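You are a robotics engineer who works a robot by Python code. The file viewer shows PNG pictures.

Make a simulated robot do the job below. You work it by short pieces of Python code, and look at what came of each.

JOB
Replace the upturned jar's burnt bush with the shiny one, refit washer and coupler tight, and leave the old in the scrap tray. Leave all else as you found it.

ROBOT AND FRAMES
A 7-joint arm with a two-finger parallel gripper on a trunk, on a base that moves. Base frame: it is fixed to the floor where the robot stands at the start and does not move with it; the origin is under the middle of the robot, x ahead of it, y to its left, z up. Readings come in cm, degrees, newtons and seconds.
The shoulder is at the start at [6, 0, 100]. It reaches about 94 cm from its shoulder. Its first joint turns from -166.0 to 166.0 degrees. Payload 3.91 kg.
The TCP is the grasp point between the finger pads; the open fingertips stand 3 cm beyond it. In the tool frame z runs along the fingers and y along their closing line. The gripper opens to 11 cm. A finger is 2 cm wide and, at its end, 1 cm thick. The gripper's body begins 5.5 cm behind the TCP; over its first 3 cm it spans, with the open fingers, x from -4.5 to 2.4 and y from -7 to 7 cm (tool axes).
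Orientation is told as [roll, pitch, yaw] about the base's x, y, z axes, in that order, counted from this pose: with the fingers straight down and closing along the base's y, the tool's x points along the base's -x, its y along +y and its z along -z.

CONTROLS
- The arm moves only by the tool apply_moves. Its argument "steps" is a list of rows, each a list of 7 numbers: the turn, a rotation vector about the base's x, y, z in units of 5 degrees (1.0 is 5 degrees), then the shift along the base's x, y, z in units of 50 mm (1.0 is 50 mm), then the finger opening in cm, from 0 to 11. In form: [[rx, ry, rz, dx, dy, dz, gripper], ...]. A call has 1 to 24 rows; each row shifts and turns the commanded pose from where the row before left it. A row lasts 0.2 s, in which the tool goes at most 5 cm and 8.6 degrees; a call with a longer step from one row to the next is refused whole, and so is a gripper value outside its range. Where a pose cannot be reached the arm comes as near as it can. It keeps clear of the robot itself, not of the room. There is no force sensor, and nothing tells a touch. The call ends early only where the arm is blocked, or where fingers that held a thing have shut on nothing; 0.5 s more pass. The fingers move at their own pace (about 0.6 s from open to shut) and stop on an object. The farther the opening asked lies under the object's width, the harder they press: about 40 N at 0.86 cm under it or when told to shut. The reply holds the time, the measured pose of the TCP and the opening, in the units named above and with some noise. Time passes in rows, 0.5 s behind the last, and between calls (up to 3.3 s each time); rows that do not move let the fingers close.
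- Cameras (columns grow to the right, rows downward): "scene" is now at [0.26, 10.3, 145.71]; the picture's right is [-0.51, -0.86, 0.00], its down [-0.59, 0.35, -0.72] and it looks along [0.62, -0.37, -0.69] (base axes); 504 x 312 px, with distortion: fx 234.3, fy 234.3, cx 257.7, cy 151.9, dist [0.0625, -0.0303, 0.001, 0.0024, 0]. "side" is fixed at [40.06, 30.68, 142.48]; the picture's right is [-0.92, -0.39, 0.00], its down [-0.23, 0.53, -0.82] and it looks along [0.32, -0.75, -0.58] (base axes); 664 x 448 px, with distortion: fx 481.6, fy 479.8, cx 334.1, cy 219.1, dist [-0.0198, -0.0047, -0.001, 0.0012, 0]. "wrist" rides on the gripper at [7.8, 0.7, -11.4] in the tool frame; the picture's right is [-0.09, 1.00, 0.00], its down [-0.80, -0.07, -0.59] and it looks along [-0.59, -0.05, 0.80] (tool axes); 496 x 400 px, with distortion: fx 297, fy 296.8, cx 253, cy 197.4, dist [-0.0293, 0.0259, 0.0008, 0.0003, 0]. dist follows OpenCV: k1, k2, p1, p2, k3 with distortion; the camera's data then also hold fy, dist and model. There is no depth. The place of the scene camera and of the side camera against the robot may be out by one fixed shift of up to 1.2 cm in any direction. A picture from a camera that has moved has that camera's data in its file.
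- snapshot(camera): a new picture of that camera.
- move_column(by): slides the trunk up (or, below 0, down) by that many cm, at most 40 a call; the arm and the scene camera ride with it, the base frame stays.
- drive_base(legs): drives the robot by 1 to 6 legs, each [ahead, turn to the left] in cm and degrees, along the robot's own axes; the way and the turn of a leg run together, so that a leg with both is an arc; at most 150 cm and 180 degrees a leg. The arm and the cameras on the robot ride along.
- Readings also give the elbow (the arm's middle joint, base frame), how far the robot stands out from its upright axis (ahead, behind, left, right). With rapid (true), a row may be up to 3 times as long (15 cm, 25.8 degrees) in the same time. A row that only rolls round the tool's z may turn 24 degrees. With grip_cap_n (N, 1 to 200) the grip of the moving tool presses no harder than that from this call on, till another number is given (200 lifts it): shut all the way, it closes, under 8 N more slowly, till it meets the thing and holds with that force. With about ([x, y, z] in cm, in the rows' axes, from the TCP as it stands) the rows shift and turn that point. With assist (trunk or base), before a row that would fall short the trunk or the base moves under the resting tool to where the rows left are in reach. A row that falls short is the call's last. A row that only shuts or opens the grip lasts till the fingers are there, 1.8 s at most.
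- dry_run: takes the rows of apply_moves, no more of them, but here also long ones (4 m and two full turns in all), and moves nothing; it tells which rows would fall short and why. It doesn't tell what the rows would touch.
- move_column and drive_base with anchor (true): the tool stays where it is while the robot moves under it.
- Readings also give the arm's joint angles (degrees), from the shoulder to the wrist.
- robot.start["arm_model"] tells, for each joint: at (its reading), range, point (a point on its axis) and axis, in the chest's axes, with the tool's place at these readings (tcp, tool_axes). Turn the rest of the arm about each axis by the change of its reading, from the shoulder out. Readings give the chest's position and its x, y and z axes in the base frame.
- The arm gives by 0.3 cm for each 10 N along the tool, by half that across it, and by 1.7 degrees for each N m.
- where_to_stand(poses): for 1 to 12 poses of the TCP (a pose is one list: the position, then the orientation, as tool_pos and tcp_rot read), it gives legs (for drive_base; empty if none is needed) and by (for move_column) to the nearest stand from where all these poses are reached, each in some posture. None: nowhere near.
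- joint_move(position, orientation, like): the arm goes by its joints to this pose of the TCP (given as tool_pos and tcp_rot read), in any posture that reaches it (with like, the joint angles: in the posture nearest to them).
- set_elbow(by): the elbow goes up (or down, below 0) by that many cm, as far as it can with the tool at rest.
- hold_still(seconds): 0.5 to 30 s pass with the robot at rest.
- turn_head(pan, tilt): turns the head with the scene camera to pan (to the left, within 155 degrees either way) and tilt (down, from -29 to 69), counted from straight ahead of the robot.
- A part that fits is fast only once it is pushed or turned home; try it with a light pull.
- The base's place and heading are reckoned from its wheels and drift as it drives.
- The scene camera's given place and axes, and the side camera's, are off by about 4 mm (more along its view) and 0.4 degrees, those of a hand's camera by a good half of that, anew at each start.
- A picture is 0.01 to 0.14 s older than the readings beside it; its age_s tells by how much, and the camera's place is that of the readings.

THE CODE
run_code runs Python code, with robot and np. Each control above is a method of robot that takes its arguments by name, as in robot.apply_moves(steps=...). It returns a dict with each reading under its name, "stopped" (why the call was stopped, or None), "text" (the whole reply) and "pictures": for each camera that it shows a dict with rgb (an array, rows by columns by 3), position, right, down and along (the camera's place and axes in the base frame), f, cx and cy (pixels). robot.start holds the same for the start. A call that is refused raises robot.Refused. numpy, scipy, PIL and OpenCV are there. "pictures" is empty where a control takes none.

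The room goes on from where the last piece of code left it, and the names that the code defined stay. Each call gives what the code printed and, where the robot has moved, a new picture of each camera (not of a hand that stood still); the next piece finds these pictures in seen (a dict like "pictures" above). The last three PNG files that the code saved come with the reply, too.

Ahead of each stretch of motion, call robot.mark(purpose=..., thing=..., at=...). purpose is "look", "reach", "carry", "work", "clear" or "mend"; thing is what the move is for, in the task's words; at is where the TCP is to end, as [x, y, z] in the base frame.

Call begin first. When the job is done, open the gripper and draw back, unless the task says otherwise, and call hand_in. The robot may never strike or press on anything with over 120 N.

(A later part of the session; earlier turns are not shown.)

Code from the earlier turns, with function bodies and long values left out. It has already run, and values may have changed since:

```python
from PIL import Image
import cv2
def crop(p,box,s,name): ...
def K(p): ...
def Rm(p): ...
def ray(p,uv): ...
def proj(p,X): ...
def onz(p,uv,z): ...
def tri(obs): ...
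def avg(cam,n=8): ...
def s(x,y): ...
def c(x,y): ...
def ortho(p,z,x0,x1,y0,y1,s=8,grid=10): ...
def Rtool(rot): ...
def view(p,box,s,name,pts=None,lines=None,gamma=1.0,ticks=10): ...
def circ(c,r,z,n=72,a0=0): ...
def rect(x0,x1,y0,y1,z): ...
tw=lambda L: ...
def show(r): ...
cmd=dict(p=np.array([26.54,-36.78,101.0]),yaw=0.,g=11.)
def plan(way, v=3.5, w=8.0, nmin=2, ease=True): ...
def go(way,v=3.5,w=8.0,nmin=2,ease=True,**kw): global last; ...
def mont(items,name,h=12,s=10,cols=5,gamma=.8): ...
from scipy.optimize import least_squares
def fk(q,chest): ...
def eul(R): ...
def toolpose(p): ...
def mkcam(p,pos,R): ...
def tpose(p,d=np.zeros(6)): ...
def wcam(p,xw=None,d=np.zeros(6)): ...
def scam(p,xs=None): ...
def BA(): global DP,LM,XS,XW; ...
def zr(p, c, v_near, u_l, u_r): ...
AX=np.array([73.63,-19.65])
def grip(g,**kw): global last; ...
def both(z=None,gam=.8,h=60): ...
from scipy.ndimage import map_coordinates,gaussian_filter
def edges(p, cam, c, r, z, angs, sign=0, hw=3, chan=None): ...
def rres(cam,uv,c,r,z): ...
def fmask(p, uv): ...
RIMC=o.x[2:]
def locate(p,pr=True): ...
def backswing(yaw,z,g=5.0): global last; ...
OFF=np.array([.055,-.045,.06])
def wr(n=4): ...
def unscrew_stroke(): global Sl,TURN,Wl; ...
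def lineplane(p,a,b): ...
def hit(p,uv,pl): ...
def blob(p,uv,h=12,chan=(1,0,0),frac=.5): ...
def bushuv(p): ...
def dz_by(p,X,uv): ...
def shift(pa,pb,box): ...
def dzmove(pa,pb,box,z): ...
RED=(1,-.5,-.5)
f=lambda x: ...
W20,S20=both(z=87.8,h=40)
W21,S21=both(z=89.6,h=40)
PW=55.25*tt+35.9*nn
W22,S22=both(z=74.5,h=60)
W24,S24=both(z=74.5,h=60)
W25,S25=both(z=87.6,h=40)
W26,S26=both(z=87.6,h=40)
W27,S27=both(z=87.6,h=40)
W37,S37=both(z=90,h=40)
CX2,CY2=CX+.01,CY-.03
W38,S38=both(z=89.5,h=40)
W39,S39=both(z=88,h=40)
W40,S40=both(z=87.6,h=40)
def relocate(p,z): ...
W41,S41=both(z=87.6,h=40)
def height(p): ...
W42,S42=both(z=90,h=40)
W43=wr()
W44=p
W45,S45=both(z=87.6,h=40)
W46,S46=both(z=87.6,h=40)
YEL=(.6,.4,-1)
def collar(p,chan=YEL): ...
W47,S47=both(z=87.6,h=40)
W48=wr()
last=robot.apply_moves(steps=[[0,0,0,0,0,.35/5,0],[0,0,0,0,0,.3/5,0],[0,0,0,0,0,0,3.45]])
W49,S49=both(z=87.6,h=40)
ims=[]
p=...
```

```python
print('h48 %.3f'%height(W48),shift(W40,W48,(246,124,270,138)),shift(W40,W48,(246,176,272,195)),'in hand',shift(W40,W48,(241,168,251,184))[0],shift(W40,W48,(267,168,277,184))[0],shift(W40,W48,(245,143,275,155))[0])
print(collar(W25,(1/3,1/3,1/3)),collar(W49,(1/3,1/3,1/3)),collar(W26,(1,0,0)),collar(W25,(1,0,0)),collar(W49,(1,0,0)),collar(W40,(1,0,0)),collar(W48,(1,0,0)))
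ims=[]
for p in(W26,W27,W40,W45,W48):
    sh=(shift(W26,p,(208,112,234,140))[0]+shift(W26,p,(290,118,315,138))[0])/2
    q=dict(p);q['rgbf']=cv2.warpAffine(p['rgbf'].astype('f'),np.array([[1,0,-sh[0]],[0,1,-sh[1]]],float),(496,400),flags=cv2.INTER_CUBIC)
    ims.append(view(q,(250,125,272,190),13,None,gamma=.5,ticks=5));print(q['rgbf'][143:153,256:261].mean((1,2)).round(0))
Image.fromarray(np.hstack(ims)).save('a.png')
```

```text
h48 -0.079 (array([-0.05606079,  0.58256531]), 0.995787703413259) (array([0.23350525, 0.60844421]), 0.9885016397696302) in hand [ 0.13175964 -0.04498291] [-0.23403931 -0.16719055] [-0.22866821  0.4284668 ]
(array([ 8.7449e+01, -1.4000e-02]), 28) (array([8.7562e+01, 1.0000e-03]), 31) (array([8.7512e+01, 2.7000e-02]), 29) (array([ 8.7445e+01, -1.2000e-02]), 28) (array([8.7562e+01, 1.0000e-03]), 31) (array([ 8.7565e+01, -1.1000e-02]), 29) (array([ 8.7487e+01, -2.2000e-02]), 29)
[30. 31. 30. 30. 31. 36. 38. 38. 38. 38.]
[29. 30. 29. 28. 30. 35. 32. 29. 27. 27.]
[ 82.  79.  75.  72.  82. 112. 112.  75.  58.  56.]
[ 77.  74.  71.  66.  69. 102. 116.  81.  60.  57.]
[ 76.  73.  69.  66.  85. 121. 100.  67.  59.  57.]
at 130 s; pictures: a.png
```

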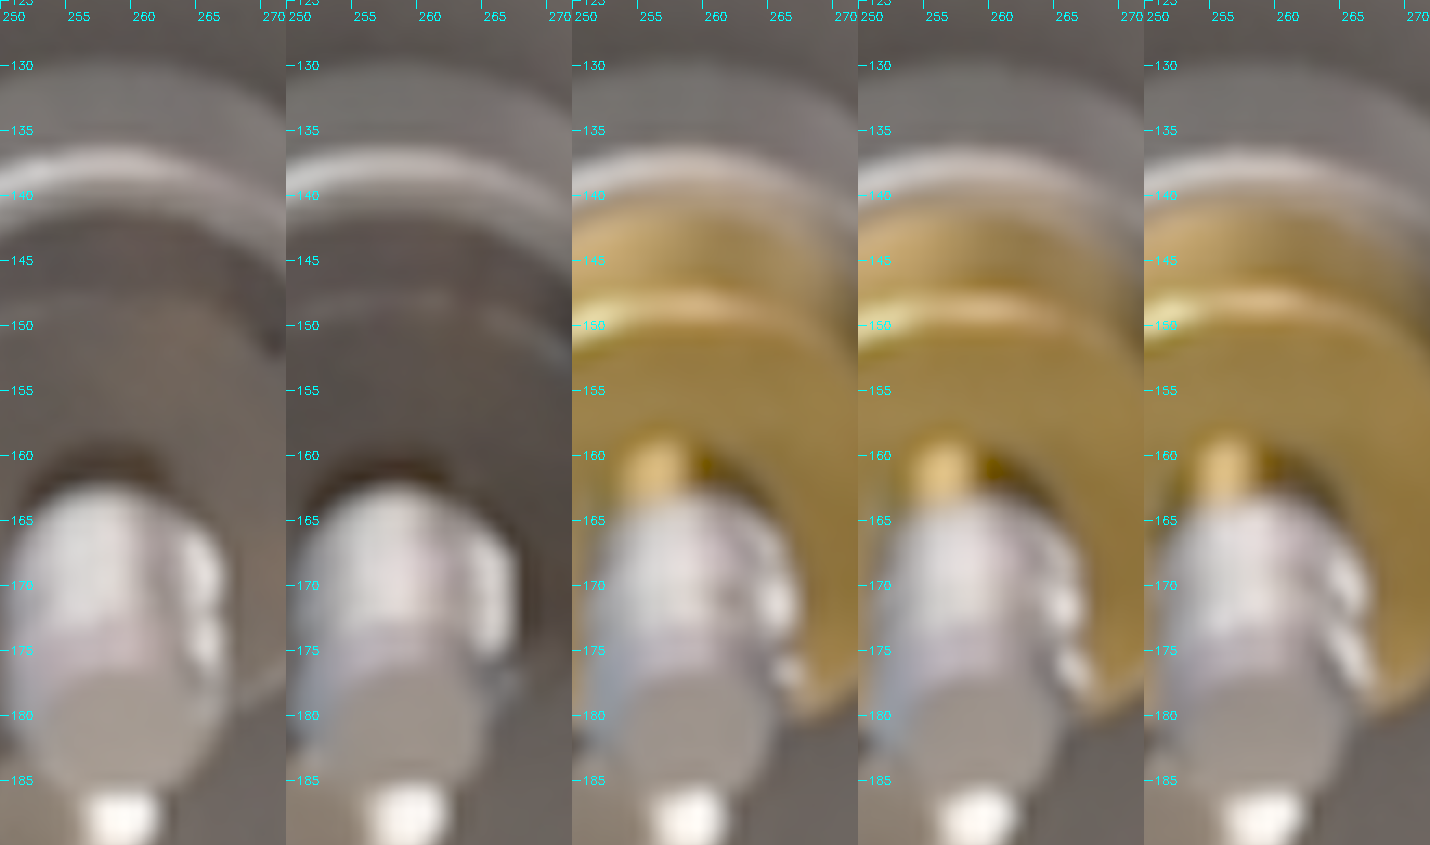

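```python
def relpose(pa,pb,zs=86.0):
    # dense photometric fit of the hand's motion from pa to pb over the jar's top and the bench
    wa=wcam(pa,d=pa['d']);ys,xs=np.mgrid[5:235,60:460];uv=np.c_[xs.ravel(),ys.ravel()].astype(float)
    hp=lambda p:(lambda g:gaussian_filter(g,.8)-gaussian_filter(g,3))(np.log(p['rgbf'].mean(2)+15))
    A,B=hp(pa),hp(pb);gy,gx=np.gradient(A);k=(np.hypot(gx,gy)[ys,xs].ravel()>.02);uv=uv[k];uv=uv[fmask(pa,uv)]
    for dd in((4,0),(-4,0),(0,4)): uv=uv[fmask(pa,uv+dd)]
    n=cv2.undistortPoints(uv[:,None,:],K(wa),np.array(wa['dist']))[:,0];d=np.c_[n,np.ones(len(n))]@Rm(wa);o=wa['position']
    at=lambda z:o+d*((z-o[2])/d[:,2])[:,None];rad=lambda X:np.linalg.norm(X[:,:2]-RIMC,axis=1)
    Xr,Xf,Xt=at(86.21),at(85.78),at(74.3)
    kr=(rad(Xr)>4.1)&(rad(Xr)<5.0);kf=(rad(Xf)>2)&(rad(Xf)<3.2);kt=(rad(Xt)>8)&(rad(Xt)<11.5)&(rad(Xr)>6)&(uv[:,1]<105)
    X=np.r_[Xr[kr],Xf[kf],Xt[kt]];U=np.r_[uv[kr],uv[kf],uv[kt]].astype(int);a=A[U[:,1],U[:,0]]
    def f(x):
        q=proj(wcam(pa,d=pa['d']+x),X);return map_coordinates(B,[q[:,1],q[:,0]],order=3)-a
    s_=least_squares(f,np.zeros(6),loss='cauchy',f_scale=.02,diff_step=None,x_scale=.05)
    t0,Ra=tpose(pa,pa['d']);t1,Rb=tpose(pa,pa['d']+s_.x)
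    return ((t1+Rb@[0,0,3])-(t0+Ra@[0,0,3])).round(3),s_.x[3:].round(2)
for n,p in(('W26 open',W26),('W27 old',W27),('W41',W41),('W44',W44),('W45',W45),('W46',W46),('W47',W47),('W48',W48)): print(n,relpose(W40,p))
```

```text
W26 open (array([-0.027,  0.047,  0.032]), array([ 0.02,  0.12, -0.18]))
W27 old (array([ 0.005, -0.009,  0.071]), array([ 0.03,  0.07, -0.13]))
W41 (array([-0.002, -0.002,  0.22 ]), array([0.01, 0.17, 0.01]))
W44 (array([-0.002, -0.003,  0.037]), array([0.05, 0.16, 0.01]))
W45 (array([ 0.002, -0.004, -0.005]), array([-0.08, -0.12, -0.01]))
W46 (array([-0.   , -0.004,  0.034]), array([-0.04,  0.13, -0.03]))
W47 (array([-0.002, -0.004,  0.139]), array([-0.05,  0.11, -0.02]))
W48 (array([-0.016,  0.003, -0.046]), array([-0.04, -0.02, -0.02]))
at 130 s; pictures: none, as the robot has not moved
```

```python
def inhand(p):
    w=wcam(p);t,R=tpose(p);tip=t+R@[0,0,3];z=tip[2]+.62
    e=edges(p,w,tip,1.0,z,np.r_[100:148:2.,212:261:2.],-1,2.5,(1,0,0))
    o=least_squares(lambda x:rres(w,e,tip[:2]+x[1]*R[:2,1],1.0,x[0]),[z,0],loss='soft_l1',f_scale=.02)
    pr=p['rgbf'][143:153,255:262].mean((1,2));k=pr.argmax();hl=143+k+.5*(pr[k-1]-pr[k+1])/(pr[k-1]-2*pr[k]+pr[k+1])
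    return round(o.x[0]-tip[2],3),round(o.x[1],3),round(hl,2)
for n,q in(('W37',W37),('W38',W38),('W39',W39),('W40',W40),('W41',W41),('W42',W42),('W43',W43),('W44',W44),('W45',W45),('W46',W46),('W47',W47),('W48',W48)): print(n,inhand(q))
print(relpose(W25,W49))
def hl(p,v0):
    pr=p['rgbf'][v0-5:v0+6,255:262].mean((1,2));k=pr[2:-1].argmax()+2;return v0-5+k+.5*(pr[k-1]-pr[k+1])/(pr[k-1]-2*pr[k]+pr[k+1])
for n,q,v0 in(('W27 old',W27,147),('W40',W40,148),('W44',W44,148),('W45',W45,148),('W46',W46,148),('W48',W48,148),('W49',W49,125)):
    w=wcam(q,d=q['d']);v=hl(q,v0);dirn=w['position'][:2]-RIMC;dirn/=np.linalg.norm(dirn)
    print(n,round(v,2),least_squares(lambda z:proj(w,[*(RIMC+.97*dirn),z[0]])[0,1]-v,[87.5]).x.round(3))
S49=avg('side',8)
Image.fromarray(np.hstack([view(q,(252,268,277,296),24,None,gamma=.55,ticks=5) for q in(S25,S49)])).save('a.png')
```

```text
W37 (np.float64(0.635), np.float64(0.019), np.float64(148.11))
W38 (np.float64(0.696), np.float64(0.008), np.float64(148.12))
W39 (np.float64(0.691), np.float64(0.003), np.float64(148.12))
W40 (np.float64(0.688), np.float64(0.012), np.float64(147.99))
W41 (np.float64(0.688), np.float64(0.009), np.float64(148.05))
W42 (np.float64(0.67), np.float64(0.009), np.float64(148.11))
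W43 (np.float64(0.694), np.float64(0.01), np.float64(148.12))
W44 (np.float64(0.686), np.float64(0.014), np.float64(148.03))
W45 (np.float64(0.691), np.float64(0.014), np.float64(148.13))
W46 (np.float64(0.676), np.float64(0.001), np.float64(148.31))
W47 (np.float64(0.681), np.float64(0.004), np.float64(148.34))
W48 (np.float64(0.678), np.float64(0.004), np.float64(148.26))
(array([ 0.011, -0.052,  0.105]), array([ 0.02, -0.26,  0.35]))
W27 old 147.05 [87.392]
W40 147.99 [87.407]
W44 148.03 [87.436]
W45 148.13 [87.433]
W46 148.31 [87.469]
W48 148.26 [87.361]
W49 125.4 [87.361]
at 130 s; pictures: a.png
```

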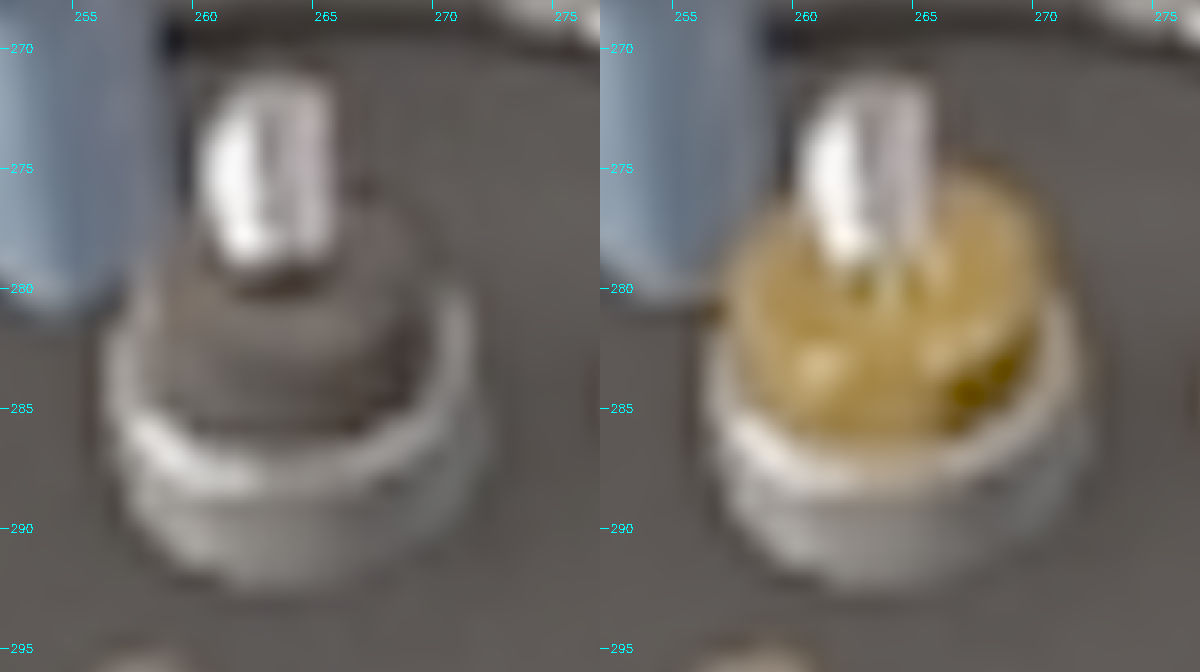

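```python
robot.mark(purpose='work',thing='shiny bush',at=[73.6,-19.67,89.95])
go([(CX2,CY2,89.83,-15,3.1)],v=1.2)
W50=wr();locate(W50);print('open',relpose(W40,W50),collar(W50))
grip(0)
W51=wr();locate(W51);print('shut',relpose(W40,W51),collar(W51))
go([(CX2,CY2,89.98,-15,0)],nmin=1,ease=False)
W52,S52=both(z=87.6,h=40);locate(W52);print('pulled',relpose(W40,W52),collar(W52))
```

```text
cmd [ 73.59 -19.67  89.83 -15.     3.1 ] 4 rows
t 131.7 pos [73.73, -19.78, 90.0] rot [-0.1, -0.1, -15.2] grip 3.17 q [-0.3, 75.3, -52.0, 44.2, 51.6, 76.5, -18.9] chest [-0.01, 0.02, 109.07]  
yaw -15.0 d [-0.07 -0.03  0.12 -0.72] tip-axis [-0.029 -0.081] in tool [-0.006  0.086] tipz 87.01 true-cmd [-0.02 -0.07  0.18] inl 73 81
open (array([-0.014, -0.053,  0.126]), array([-0.03,  0.04, -0.01])) (array([ 8.7521e+01, -1.9000e-02]), 31)
t 132.2 pos [73.75, -19.74, 89.97] rot [0.0, -0.1, -15.2] grip 1.93 q [-0.3, 75.3, -52.0, 44.2, 51.6, 76.5, -18.9] chest [0.0, 0.03, 109.06]  
yaw -15.0 d [-0.05  0.02  0.1  -0.82] tip-axis [-0.007 -0.034] in tool [0.003 0.035] tipz 86.99 true-cmd [ 0.   -0.03  0.16] inl 74 82
shut (array([ 0.004, -0.013,  0.095]), array([0.01, 0.  , 0.  ])) (array([ 8.7525e+01, -2.3000e-02]), 31)
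cmd [ 73.59 -19.67  89.98 -15.     0.  ] 1 rows
t 132.9 pos [73.7, -19.68, 90.11] rot [-0.1, -0.1, -15.2] grip 1.93 q [-0.3, 75.3, -52.0, 44.1, 51.5, 76.6, -18.8] chest [0.0, 0.02, 109.06]  
yaw -15.0 d [-0.04  0.01  0.04 -0.7 ] tip-axis [ 0.001 -0.038] in tool [0.011 0.036] tipz 87.08 true-cmd [ 0.01 -0.03  0.1 ] inl 73 80
pulled (array([ 0.017, -0.013,  0.195]), array([-0.05,  0.03,  0.03])) (array([ 8.7622e+01, -2.4000e-02]), 31)
at 133 s; pictures: scene, wrist, side, a.png
```

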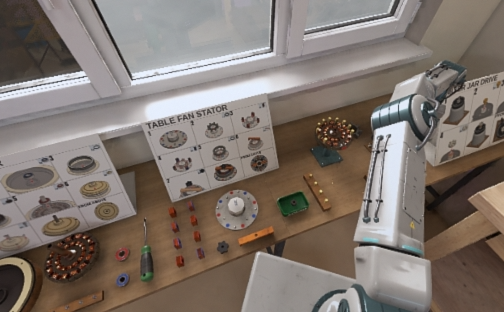

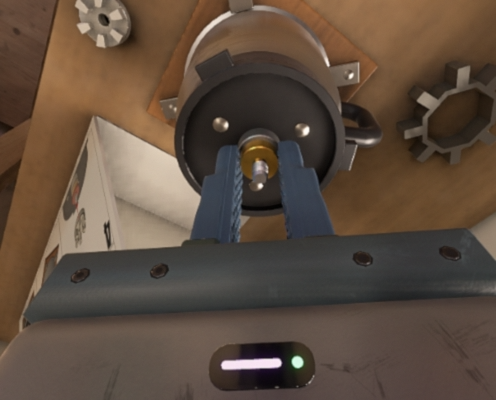

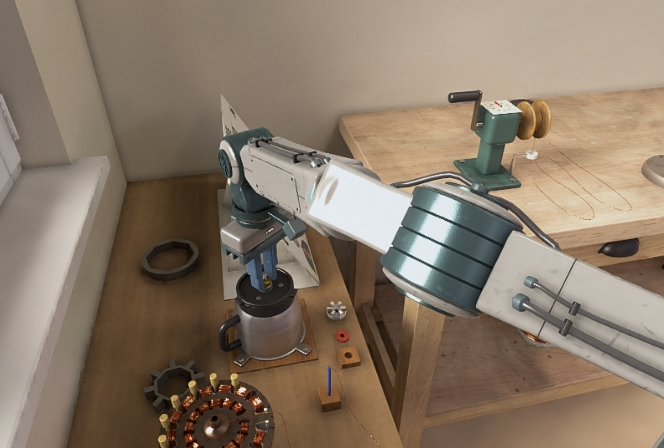

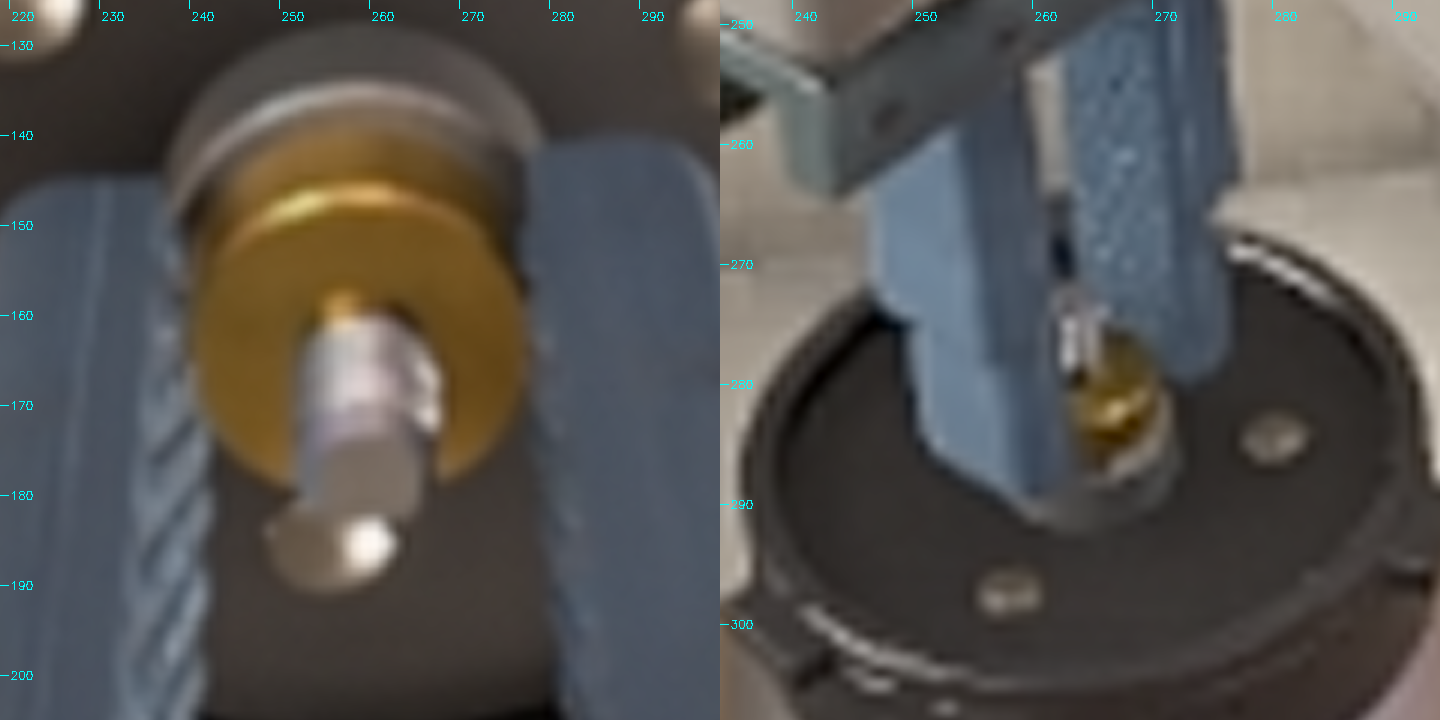

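```python
go([(CX2,CY2+.03,93.95,-15,0)],v=1.1)
go([(CX2,CY2+.03,92.9,-15,0)],v=.4)
p=wr();locate(p);assert p['d'][2]<.22
go([(CX2,CY2+.02,89.1,-15,0)],v=.55)
W53=wr();relocate(W53,89.95);print('pressed',relpose(W40,W53),collar(W53))
robot.mark(purpose='clear',thing='shiny bush',at=[73.6,-19.67,92.7])
last=robot.apply_moves(steps=[[0,0,0,0,0,.35/5,0],[0,0,0,0,0,.28/5,0],[0,0,0,0,0,0,3.45]]);cmd['p'][2]+=.63;cmd['g']=3.45;show(last)
W54,S54=both(z=87.6,h=40);locate(W54);print('released',collar(W54))
```

```text
cmd [ 73.59 -19.64  93.95 -15.     0.  ] 5 rows
t 134.3 pos [73.54, -19.65, 94.26] rot [-0.1, -0.1, -15.2] grip 1.93 q [0.0, 72.2, -52.2, 43.1, 49.8, 79.8, -18.0] chest [0.0, 0.02, 109.06]  
cmd [ 73.59 -19.64  92.9  -15.     0.  ] 4 rows
t 135.4 pos [73.72, -19.78, 93.04] rot [-0.1, -0.1, -15.2] grip 1.93 q [0.0, 73.0, -51.8, 43.3, 49.9, 78.8, -18.1] chest [0.0, 0.02, 109.06]  
yaw -15.0 d [-0.03 -0.02  0.06 -0.59] tip-axis [ 0.015 -0.043] in tool [0.026 0.038] tipz 90.02 true-cmd [ 0.03 -0.07  0.12] inl 93 103
cmd [ 73.59 -19.65  89.1  -15.     0.  ] 8 rows
t 137.3 pos [73.65, -19.65, 90.0] rot [-0.1, -0.2, -15.2] grip 1.93 q [-0.3, 75.7, -52.5, 43.8, 52.1, 76.6, -18.9] chest [-0.09, 0.07, 108.98]  
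yaw -15.0 d [-0.06  0.03  0.04 -0.68] tip-axis [-0.013  0.001] in tool [-0.012  0.003] tipz 86.99 true-cmd [-0.   -0.01  0.89] inl 72 79
pressed (array([0.001, 0.021, 0.086]), array([-0.05, -0.09,  0.03])) (array([8.7499e+01, 9.0000e-03]), 31)
t 138.3 pos [73.72, -19.68, 89.83] rot [0.0, -0.1, -15.2] grip 3.48 q [-0.4, 75.5, -52.3, 44.1, 52.0, 76.5, -19.0] chest [-0.18, 0.1, 109.0]  
yaw -15.0 d [-0.05 -0.02  0.15 -0.75] tip-axis [-0.007 -0.052] in tool [0.007 0.052] tipz 86.94 true-cmd [ 0.   -0.07  0.21] inl 77 83
released (array([ 8.7551e+01, -3.0000e-03]), 31)
at 138 s; pictures: scene, wrist, side, a.png
```

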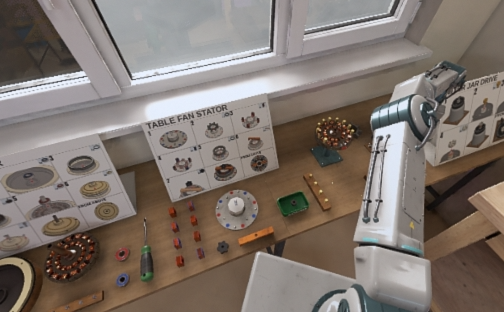

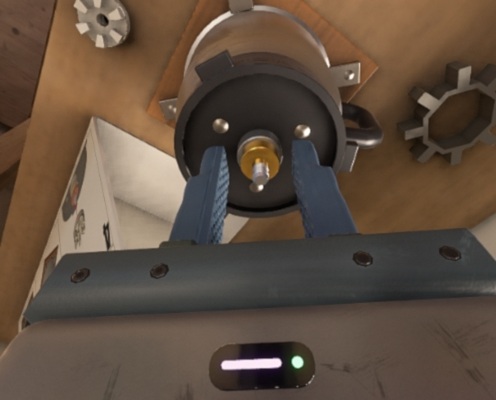

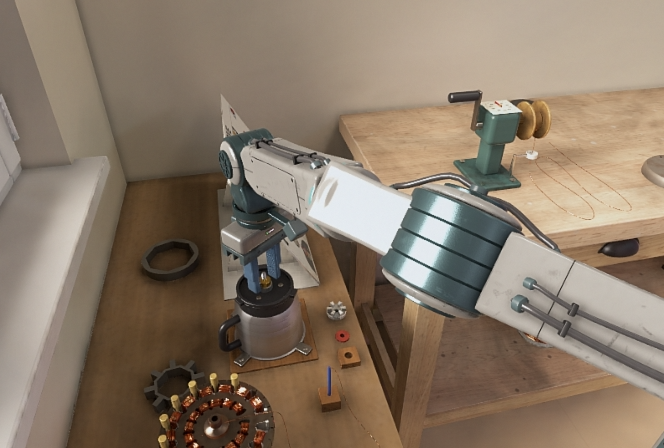

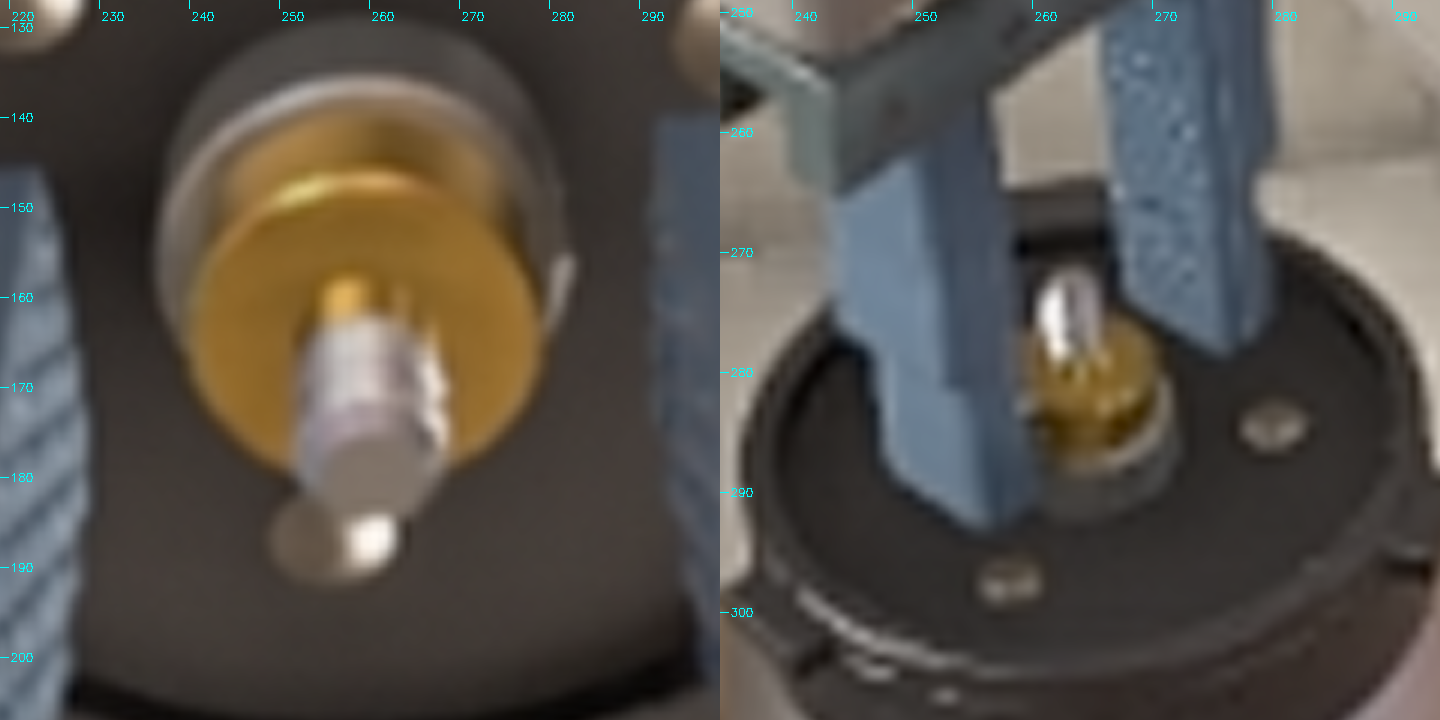

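```python
robot.mark(purpose='reach',thing='washer',at=[*PW,77.1])
go([(CX2,CY2+.02,92.8,-15,3.45),(70.5,-20.8,93.4,-5,3.45),(65.5,-22.7,92.4,10,3.45),(62,-24.1,88,26,3.45),(*PW,83,35,3.45),(*PW,78.6,35,3.45)],v=2.9)
W55,S55=both(z=74.3,h=60)
def ringfit(p,c,r,z,angs,chan,sign=-1,hw=3):
    w=wcam(p);c=np.array(c[:2],float)
    for i in range(3):
        e=edges(p,w,c,r,z,angs,sign,hw,chan);o=least_squares(lambda x:rres(w,e,x,r,z),c,loss='soft_l1',f_scale=.02);c=o.x
    return c
FAR=np.arange(95,266,5.)
print(ringfit(W24,PW,1.29,74.36,FAR,RED),ringfit(W55,PW,1.29,74.36,FAR,RED),PW+OFF[:2])
```

```text
cmd [ 61.23 -24.35  78.6   35.     3.45] 11 rows
t 140.9 pos [61.21, -24.44, 78.75] rot [0.1, -0.1, 34.5] grip 3.48 q [0.6, 69.4, -39.7, 78.8, 51.0, 50.6, -89.7] chest [0.08, 0.06, 109.09]  
[ 61.28158269 -24.39715457] [ 61.31106634 -24.39554807] [ 61.28097323 -24.39151314]
at 141 s; pictures: scene, wrist, side, a.png
```

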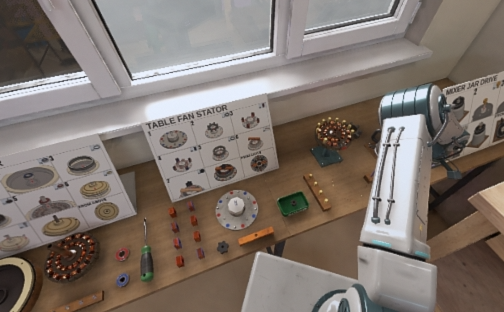

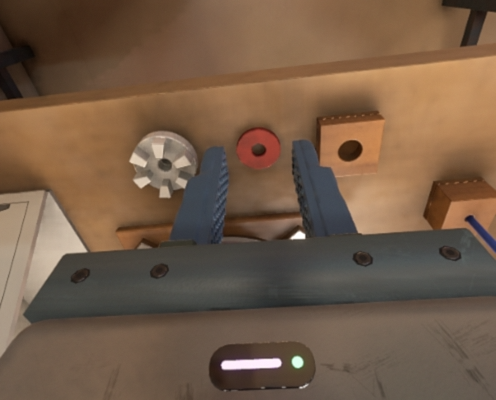

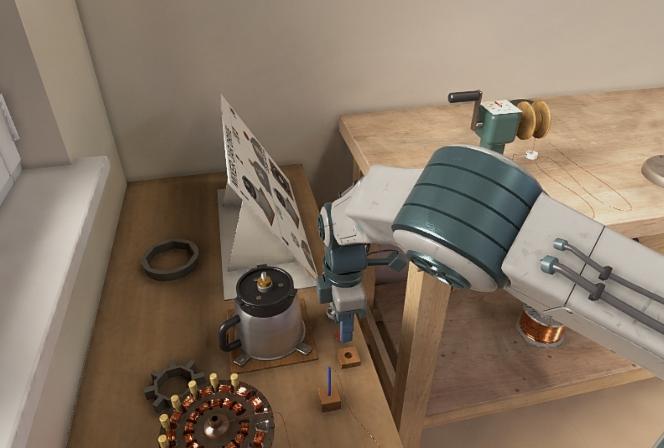

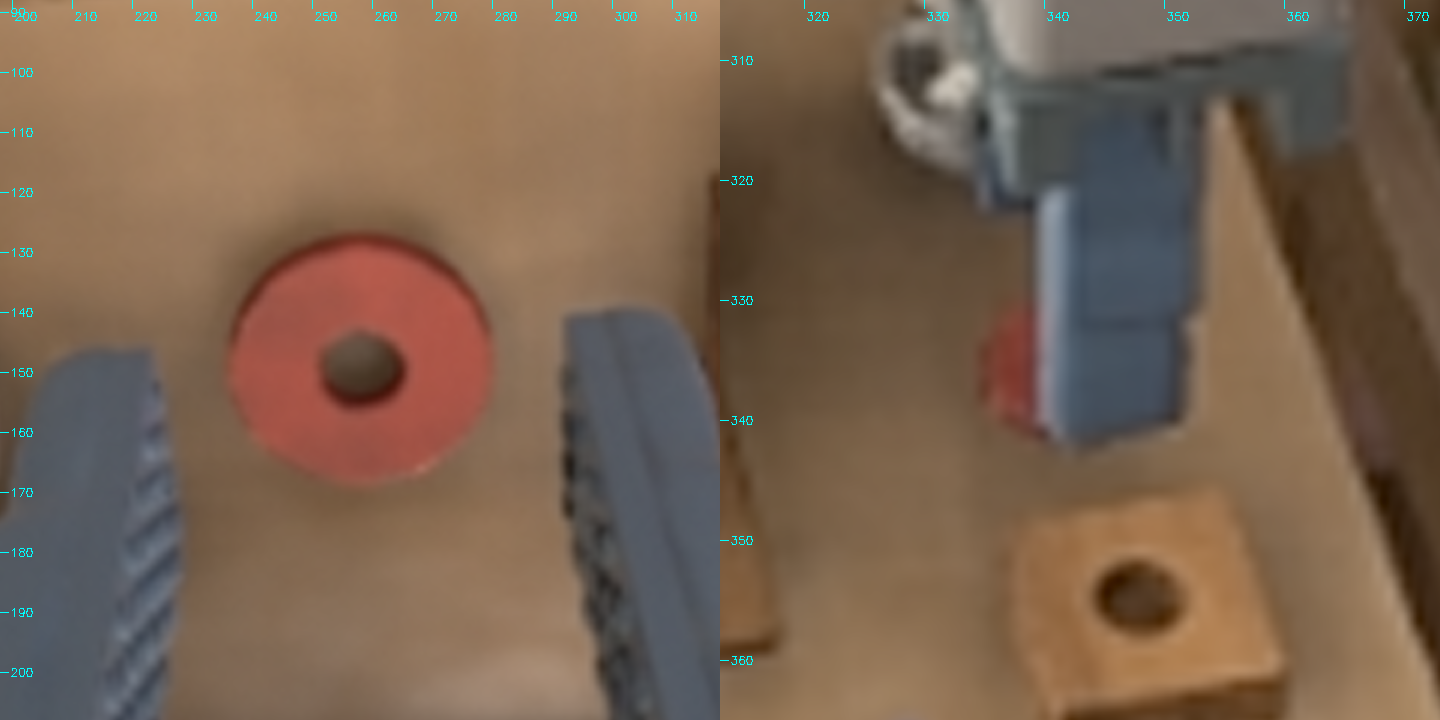

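```python
go([(*PW,77.02,35,3.45)],v=.7)
W56=wr();print(ringfit(W56,PW,1.29,74.36,FAR,RED));dzmove(W24,W56,(140,165,175,200),75.1)
grip(0,grip_cap_n=14)
W57=wr();assert 2.3<last['grip_width']<2.7
robot.mark(purpose='carry',thing='washer',at=[73.6,-19.67,90.55])
go([(*PW,80,35,0)],v=1.5)
W58,S58=both(z=77.3,h=40)
print(shift(W57,W58,(245,150,273,178)),shift(W22,W58,(245,150,273,178)))
```

```text
cmd [ 61.23 -24.35  77.02  35.     3.45] 4 rows
t 142.0 pos [61.4, -24.35, 77.2] rot [0.1, -0.2, 34.5] grip 3.48 q [1.2, 70.9, -38.8, 77.9, 51.4, 49.5, -89.6] chest [0.08, 0.06, 109.09]  
[ 61.20529995 -24.44659918]
moved dz 0.098 of 0.020 res [0.25 0.12] cc 0.983
t 143.3 pos [61.38, -24.35, 77.17] rot [0.2, -0.1, 34.9] grip 2.51 q [1.3, 70.9, -38.6, 77.9, 51.2, 49.4, -90.0] chest [0.08, 0.06, 109.09]  
cmd [ 61.23 -24.35  80.    35.     0.  ] 3 rows
t 144.4 pos [61.33, -24.35, 80.09] rot [0.2, -0.1, 34.9] grip 2.51 q [-0.1, 68.3, -41.0, 79.3, 51.1, 51.8, -90.2] chest [0.09, 0.08, 109.09]  
(array([0.26986694, 0.90034485]), 0.9016106055656223) (array([-0.17071533, -1.63475037]), 0.8261460461629943)
at 144 s; pictures: scene, wrist, side, a.png
```

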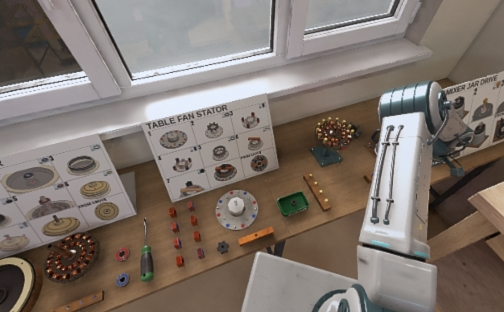

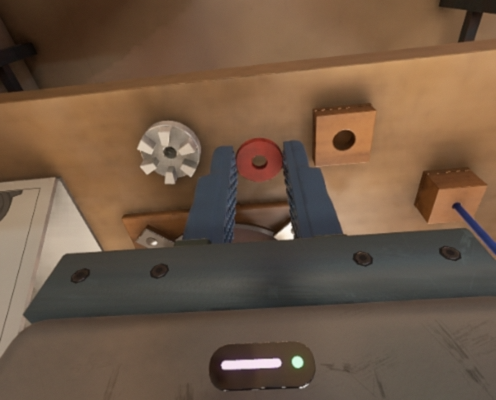

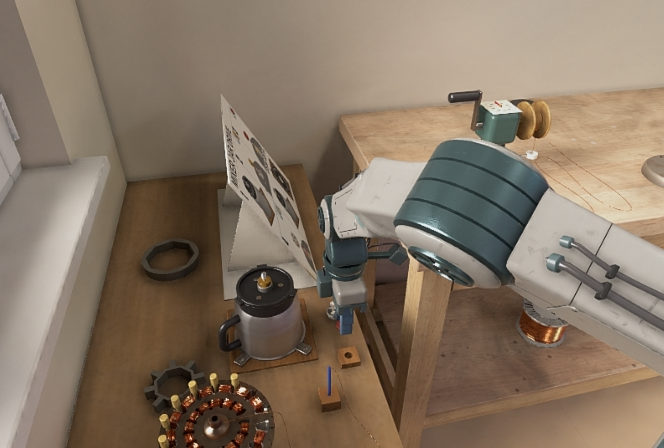

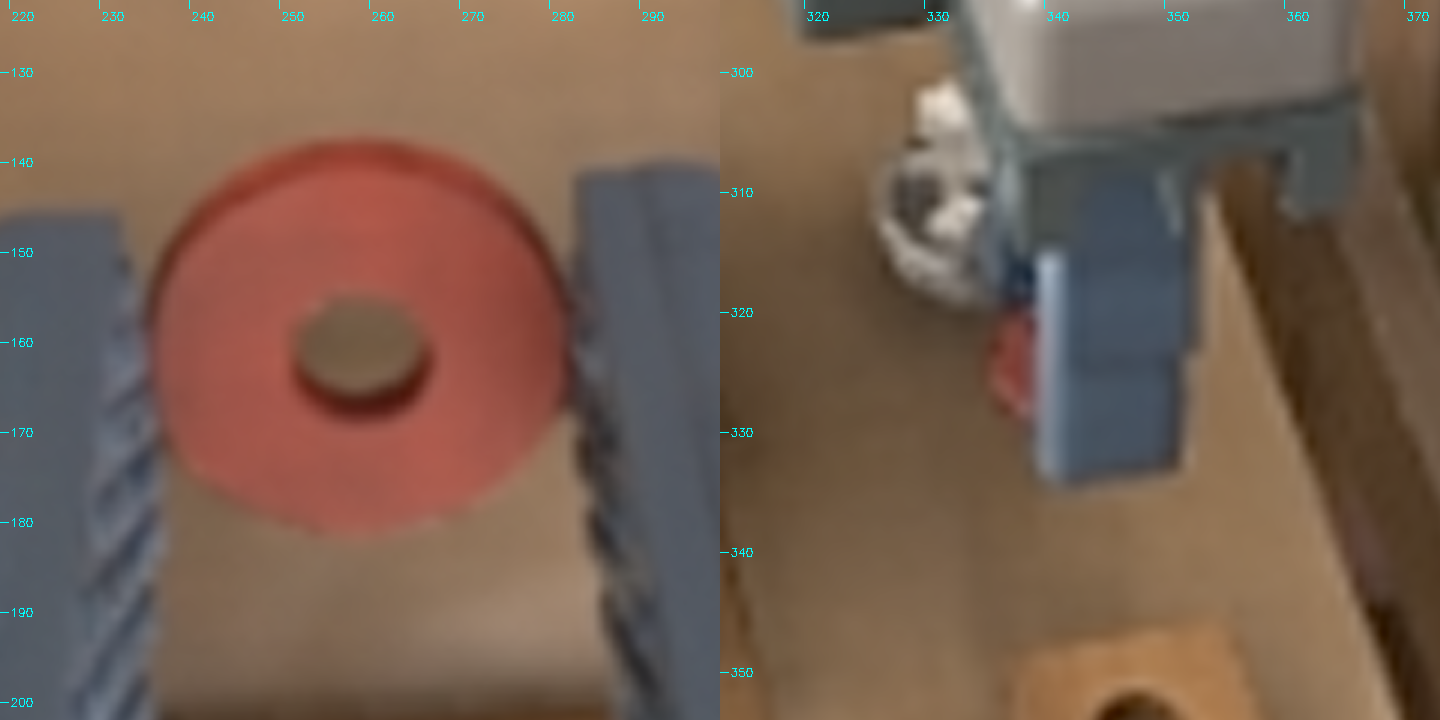

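```python
CX3,CY3=73.60,-19.64
go([(61.5,-24.3,86.5,30,0),(62.8,-23.8,91,20,0),(66,-22.5,93.6,7,0),(71,-20.6,93.8,-10,0),(CX3,CY3,92.6,-15,0)],v=2.8)
W59,S59=both(z=89.7,h=40);locate(W59)
def washer_in_hand(p,d=None):
    w=wcam(p);t,R=tpose(p);tip=t+R@[0,0,3];c=tip[:2];z=tip[2]+.25
    E1=edges(p,w,c,1.29,z,np.r_[115:246:3.],-1,3,RED);E2=edges(p,w,c,1.29,z-.3,np.r_[-65:66:3.],-1,3,RED)
    out=[]
    for h in(.15,.2,.3,.4):
        o=least_squares(lambda x:np.r_[rres(w,E1,x[:2],x[2],tip[2]+h),rres(w,E2,x[:2],x[2],tip[2]+h-.3)],[*c,1.29],loss='soft_l1',f_scale=.02)
        out.append((h,(R.T@np.r_[o.x[:2]-c,0])[:2].round(3).tolist(),round(float(o.x[2]),3)))
    return out
for n,q in(('W20 on shaft',W20),('W21',W21),('W24',W24),('W57',W57),('W58',W58),('W59',W59)): print(n,washer_in_hand(q))
```

```text
cmd [ 73.6  -19.64  92.6  -15.     0.  ] 10 rows
t 146.8 pos [73.62, -19.58, 92.83] rot [-0.2, 0.2, -15.1] grip 2.51 q [-0.4, 73.2, -52.4, 43.9, 50.5, 78.7, -18.5] chest [0.07, 0.06, 109.04]  
yaw -15.0 d [-0.17  0.05  0.11 -0.48] tip-axis [-0.117  0.029] in tool [-0.121  0.003] tipz 89.77 true-cmd [-0.12  0.01  0.17] inl 91 101
W20 on shaft [(0.15, [-0.224, 0.001], 1.295), (0.2, [-0.195, 0.002], 1.29), (0.3, [-0.138, 0.005], 1.28), (0.4, [-0.08, 0.008], 1.271)]
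W21 [(0.15, [-0.235, 0.002], 1.314), (0.2, [-0.206, 0.003], 1.309), (0.3, [-0.148, 0.006], 1.299), (0.4, [-0.091, 0.009], 1.289)]
W24 [(0.15, [-0.17, -0.001], 1.236), (0.2, [-0.141, 0.0], 1.231), (0.3, [-0.083, 0.003], 1.222), (0.4, [-0.026, 0.006], 1.213)]
W57 [(0.15, [-0.079, -0.007], 1.225), (0.2, [-0.051, -0.005], 1.221), (0.3, [0.006, -0.002], 1.212), (0.4, [0.063, 0.0], 1.202)]
W58 [(0.15, [-0.033, -0.001], 1.265), (0.2, [-0.005, 0.0], 1.261), (0.3, [0.051, 0.003], 1.251), (0.4, [0.108, 0.006], 1.242)]
W59 [(0.15, [-0.068, -0.009], 1.28), (0.2, [-0.039, -0.007], 1.275), (0.3, [0.017, -0.004], 1.265), (0.4, [0.074, -0.002], 1.256)]
at 147 s; pictures: scene, wrist, side, a.png
```

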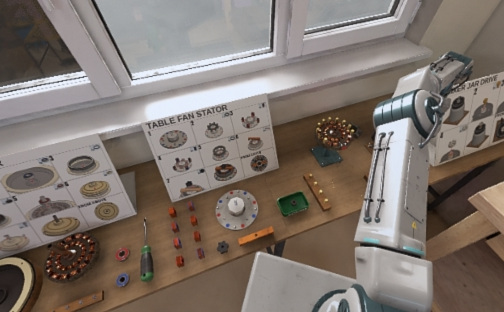

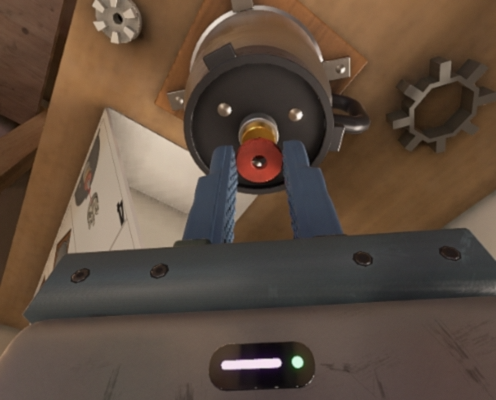

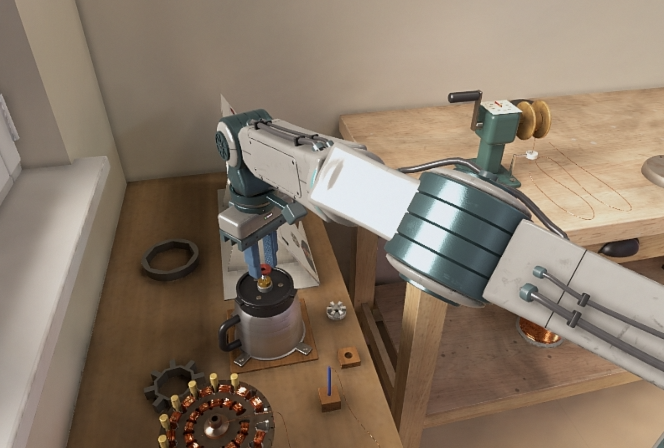

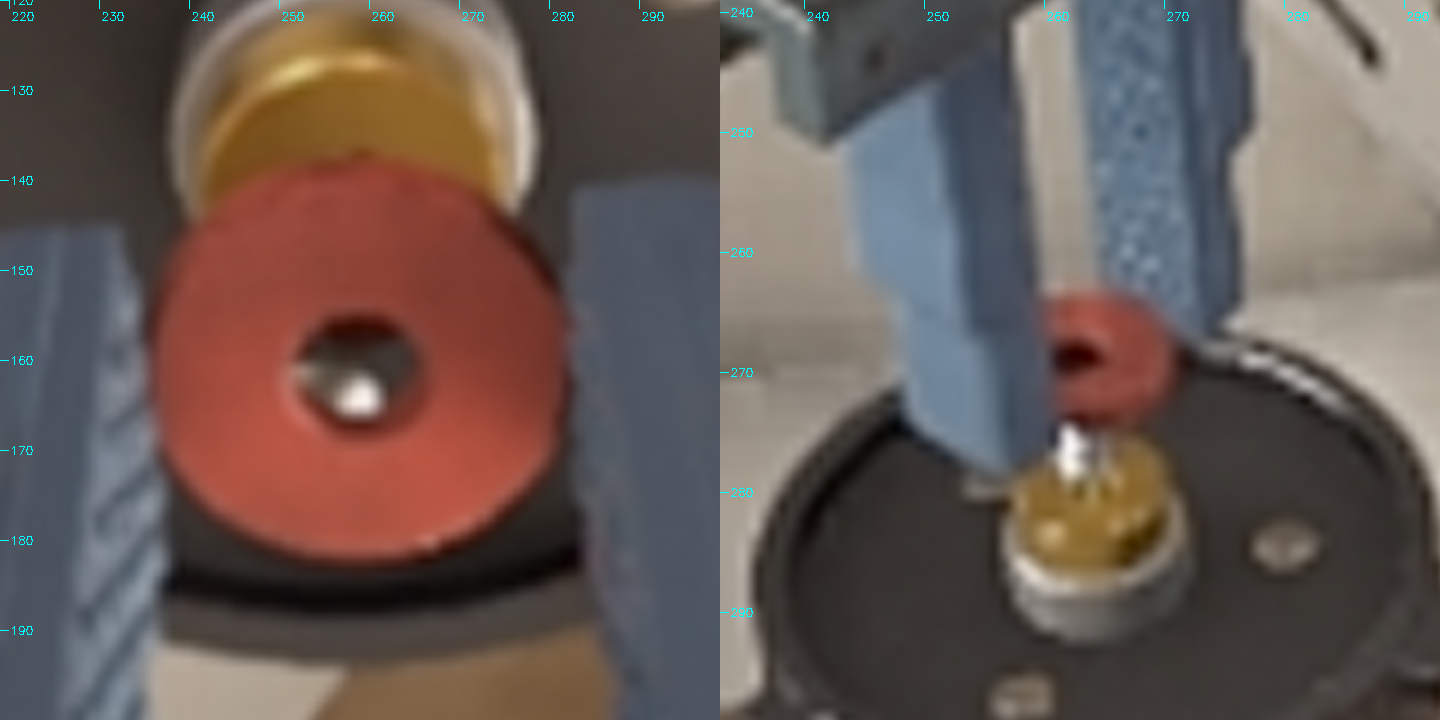

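```python
def trim(p,inh):
    t,R=tpose(p,p['d']);tip=t+R@[0,0,3];a=(R.T@np.r_[RIMC-tip[:2],0])[:2]+[.027,-.02]-np.array(inh)
    return (R@np.r_[a,0])[:2]
c=cmd['p'][:2]+trim(W59,(-.025,-.005))*.8
go([(*c,92.08,-15,0)],v=.3,ease=False)
W60=wr();locate(W60);dd=trim(W60,(-.025,-.005));print(dd);assert np.abs(dd).max()<.1
c=c+dd
go([(*c,91.9,-15,0),(*c,91.45,-15,0)],v=.25,ease=False)
W61,S61=both(z=88.7,h=40);locate(W61);print(washer_in_hand(W61))
```

```text
cmd [ 73.65 -19.66  92.08 -15.     0.  ] 2 rows
t 147.5 pos [73.81, -19.6, 92.23] rot [-0.1, 0.2, -15.1] grip 2.51 q [-0.1, 73.8, -52.1, 43.3, 50.6, 78.5, -18.4] chest [0.08, 0.06, 109.04]  
yaw -15.0 d [-0.09 -0.01  0.09 -0.49] tip-axis [ 0.015 -0.058] in tool [0.03  0.052] tipz 89.23 true-cmd [-0.03 -0.06  0.15] inl 87 100
[-0.06955531  0.05772643]
cmd [ 73.58 -19.61  91.45 -15.     0.  ] 3 rows
t 148.4 pos [73.69, -19.67, 91.47] rot [-0.1, 0.2, -15.1] grip 2.51 q [-0.3, 74.0, -51.9, 44.0, 50.6, 77.7, -18.7] chest [0.08, 0.06, 109.04]  
yaw -15.0 d [-0.12 -0.    0.09 -0.42] tip-axis [-0.081  0.01 ] in tool [-0.081  0.012] tipz 88.60 true-cmd [-0.06 -0.05  0.15] inl 91 102
[(0.15, [-0.019, -0.01], 1.21), (0.2, [0.009, -0.009], 1.205), (0.3, [0.065, -0.006], 1.196), (0.4, [0.122, -0.003], 1.187)]
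at 148 s; pictures: scene, wrist, side, a.png
```

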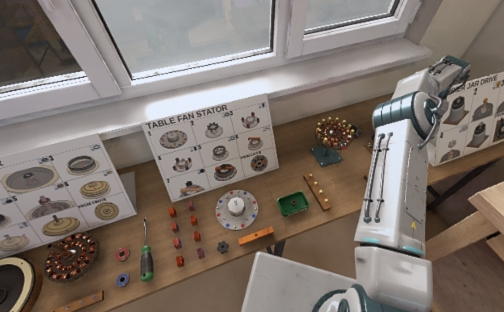

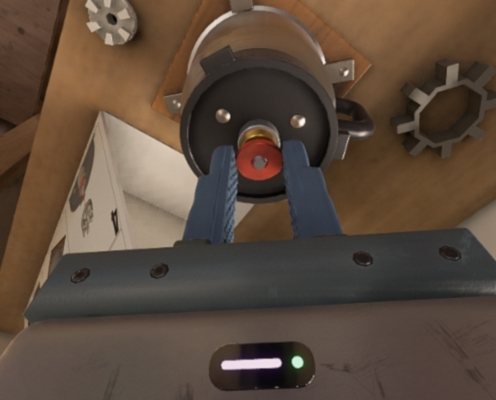

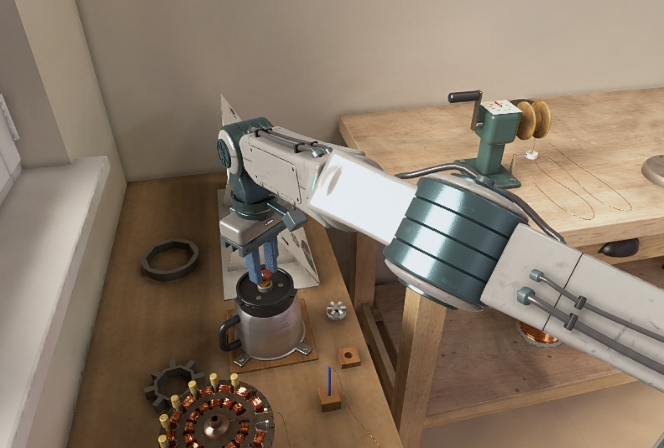

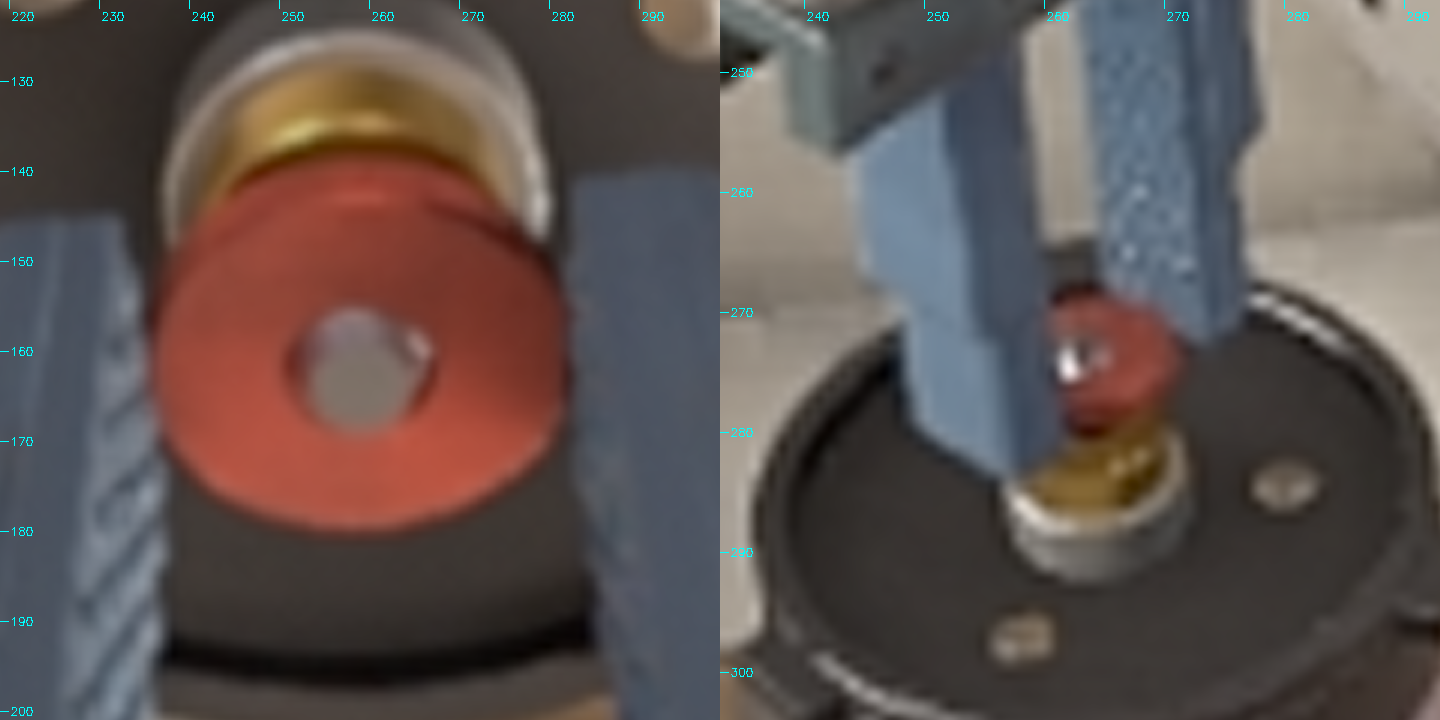

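```python
go([(*c,90.28,-15,0)],v=.3)
W62,S62=both(z=87.8,h=40);locate(W62);print(washer_in_hand(W62))
```

```text
cmd [ 73.58 -19.61  90.28 -15.     0.  ] 5 rows
t 149.5 pos [73.62, -19.7, 90.78] rot [-0.1, 0.1, -15.1] grip 2.51 q [-0.3, 74.6, -51.5, 44.2, 50.7, 76.8, -18.8] chest [0.03, 0.08, 109.06]  
yaw -15.0 d [-0.09 -0.    0.43 -0.44] tip-axis [-0.059  0.012] in tool [-0.06   0.004] tipz 87.77 true-cmd [-0.04 -0.05  0.49] inl 89 98
[(0.15, [-0.052, 0.008], 1.279), (0.2, [-0.024, 0.01], 1.274), (0.3, [0.033, 0.012], 1.264), (0.4, [0.089, 0.015], 1.255)]
at 150 s; pictures: scene, wrist, side, a.png
```

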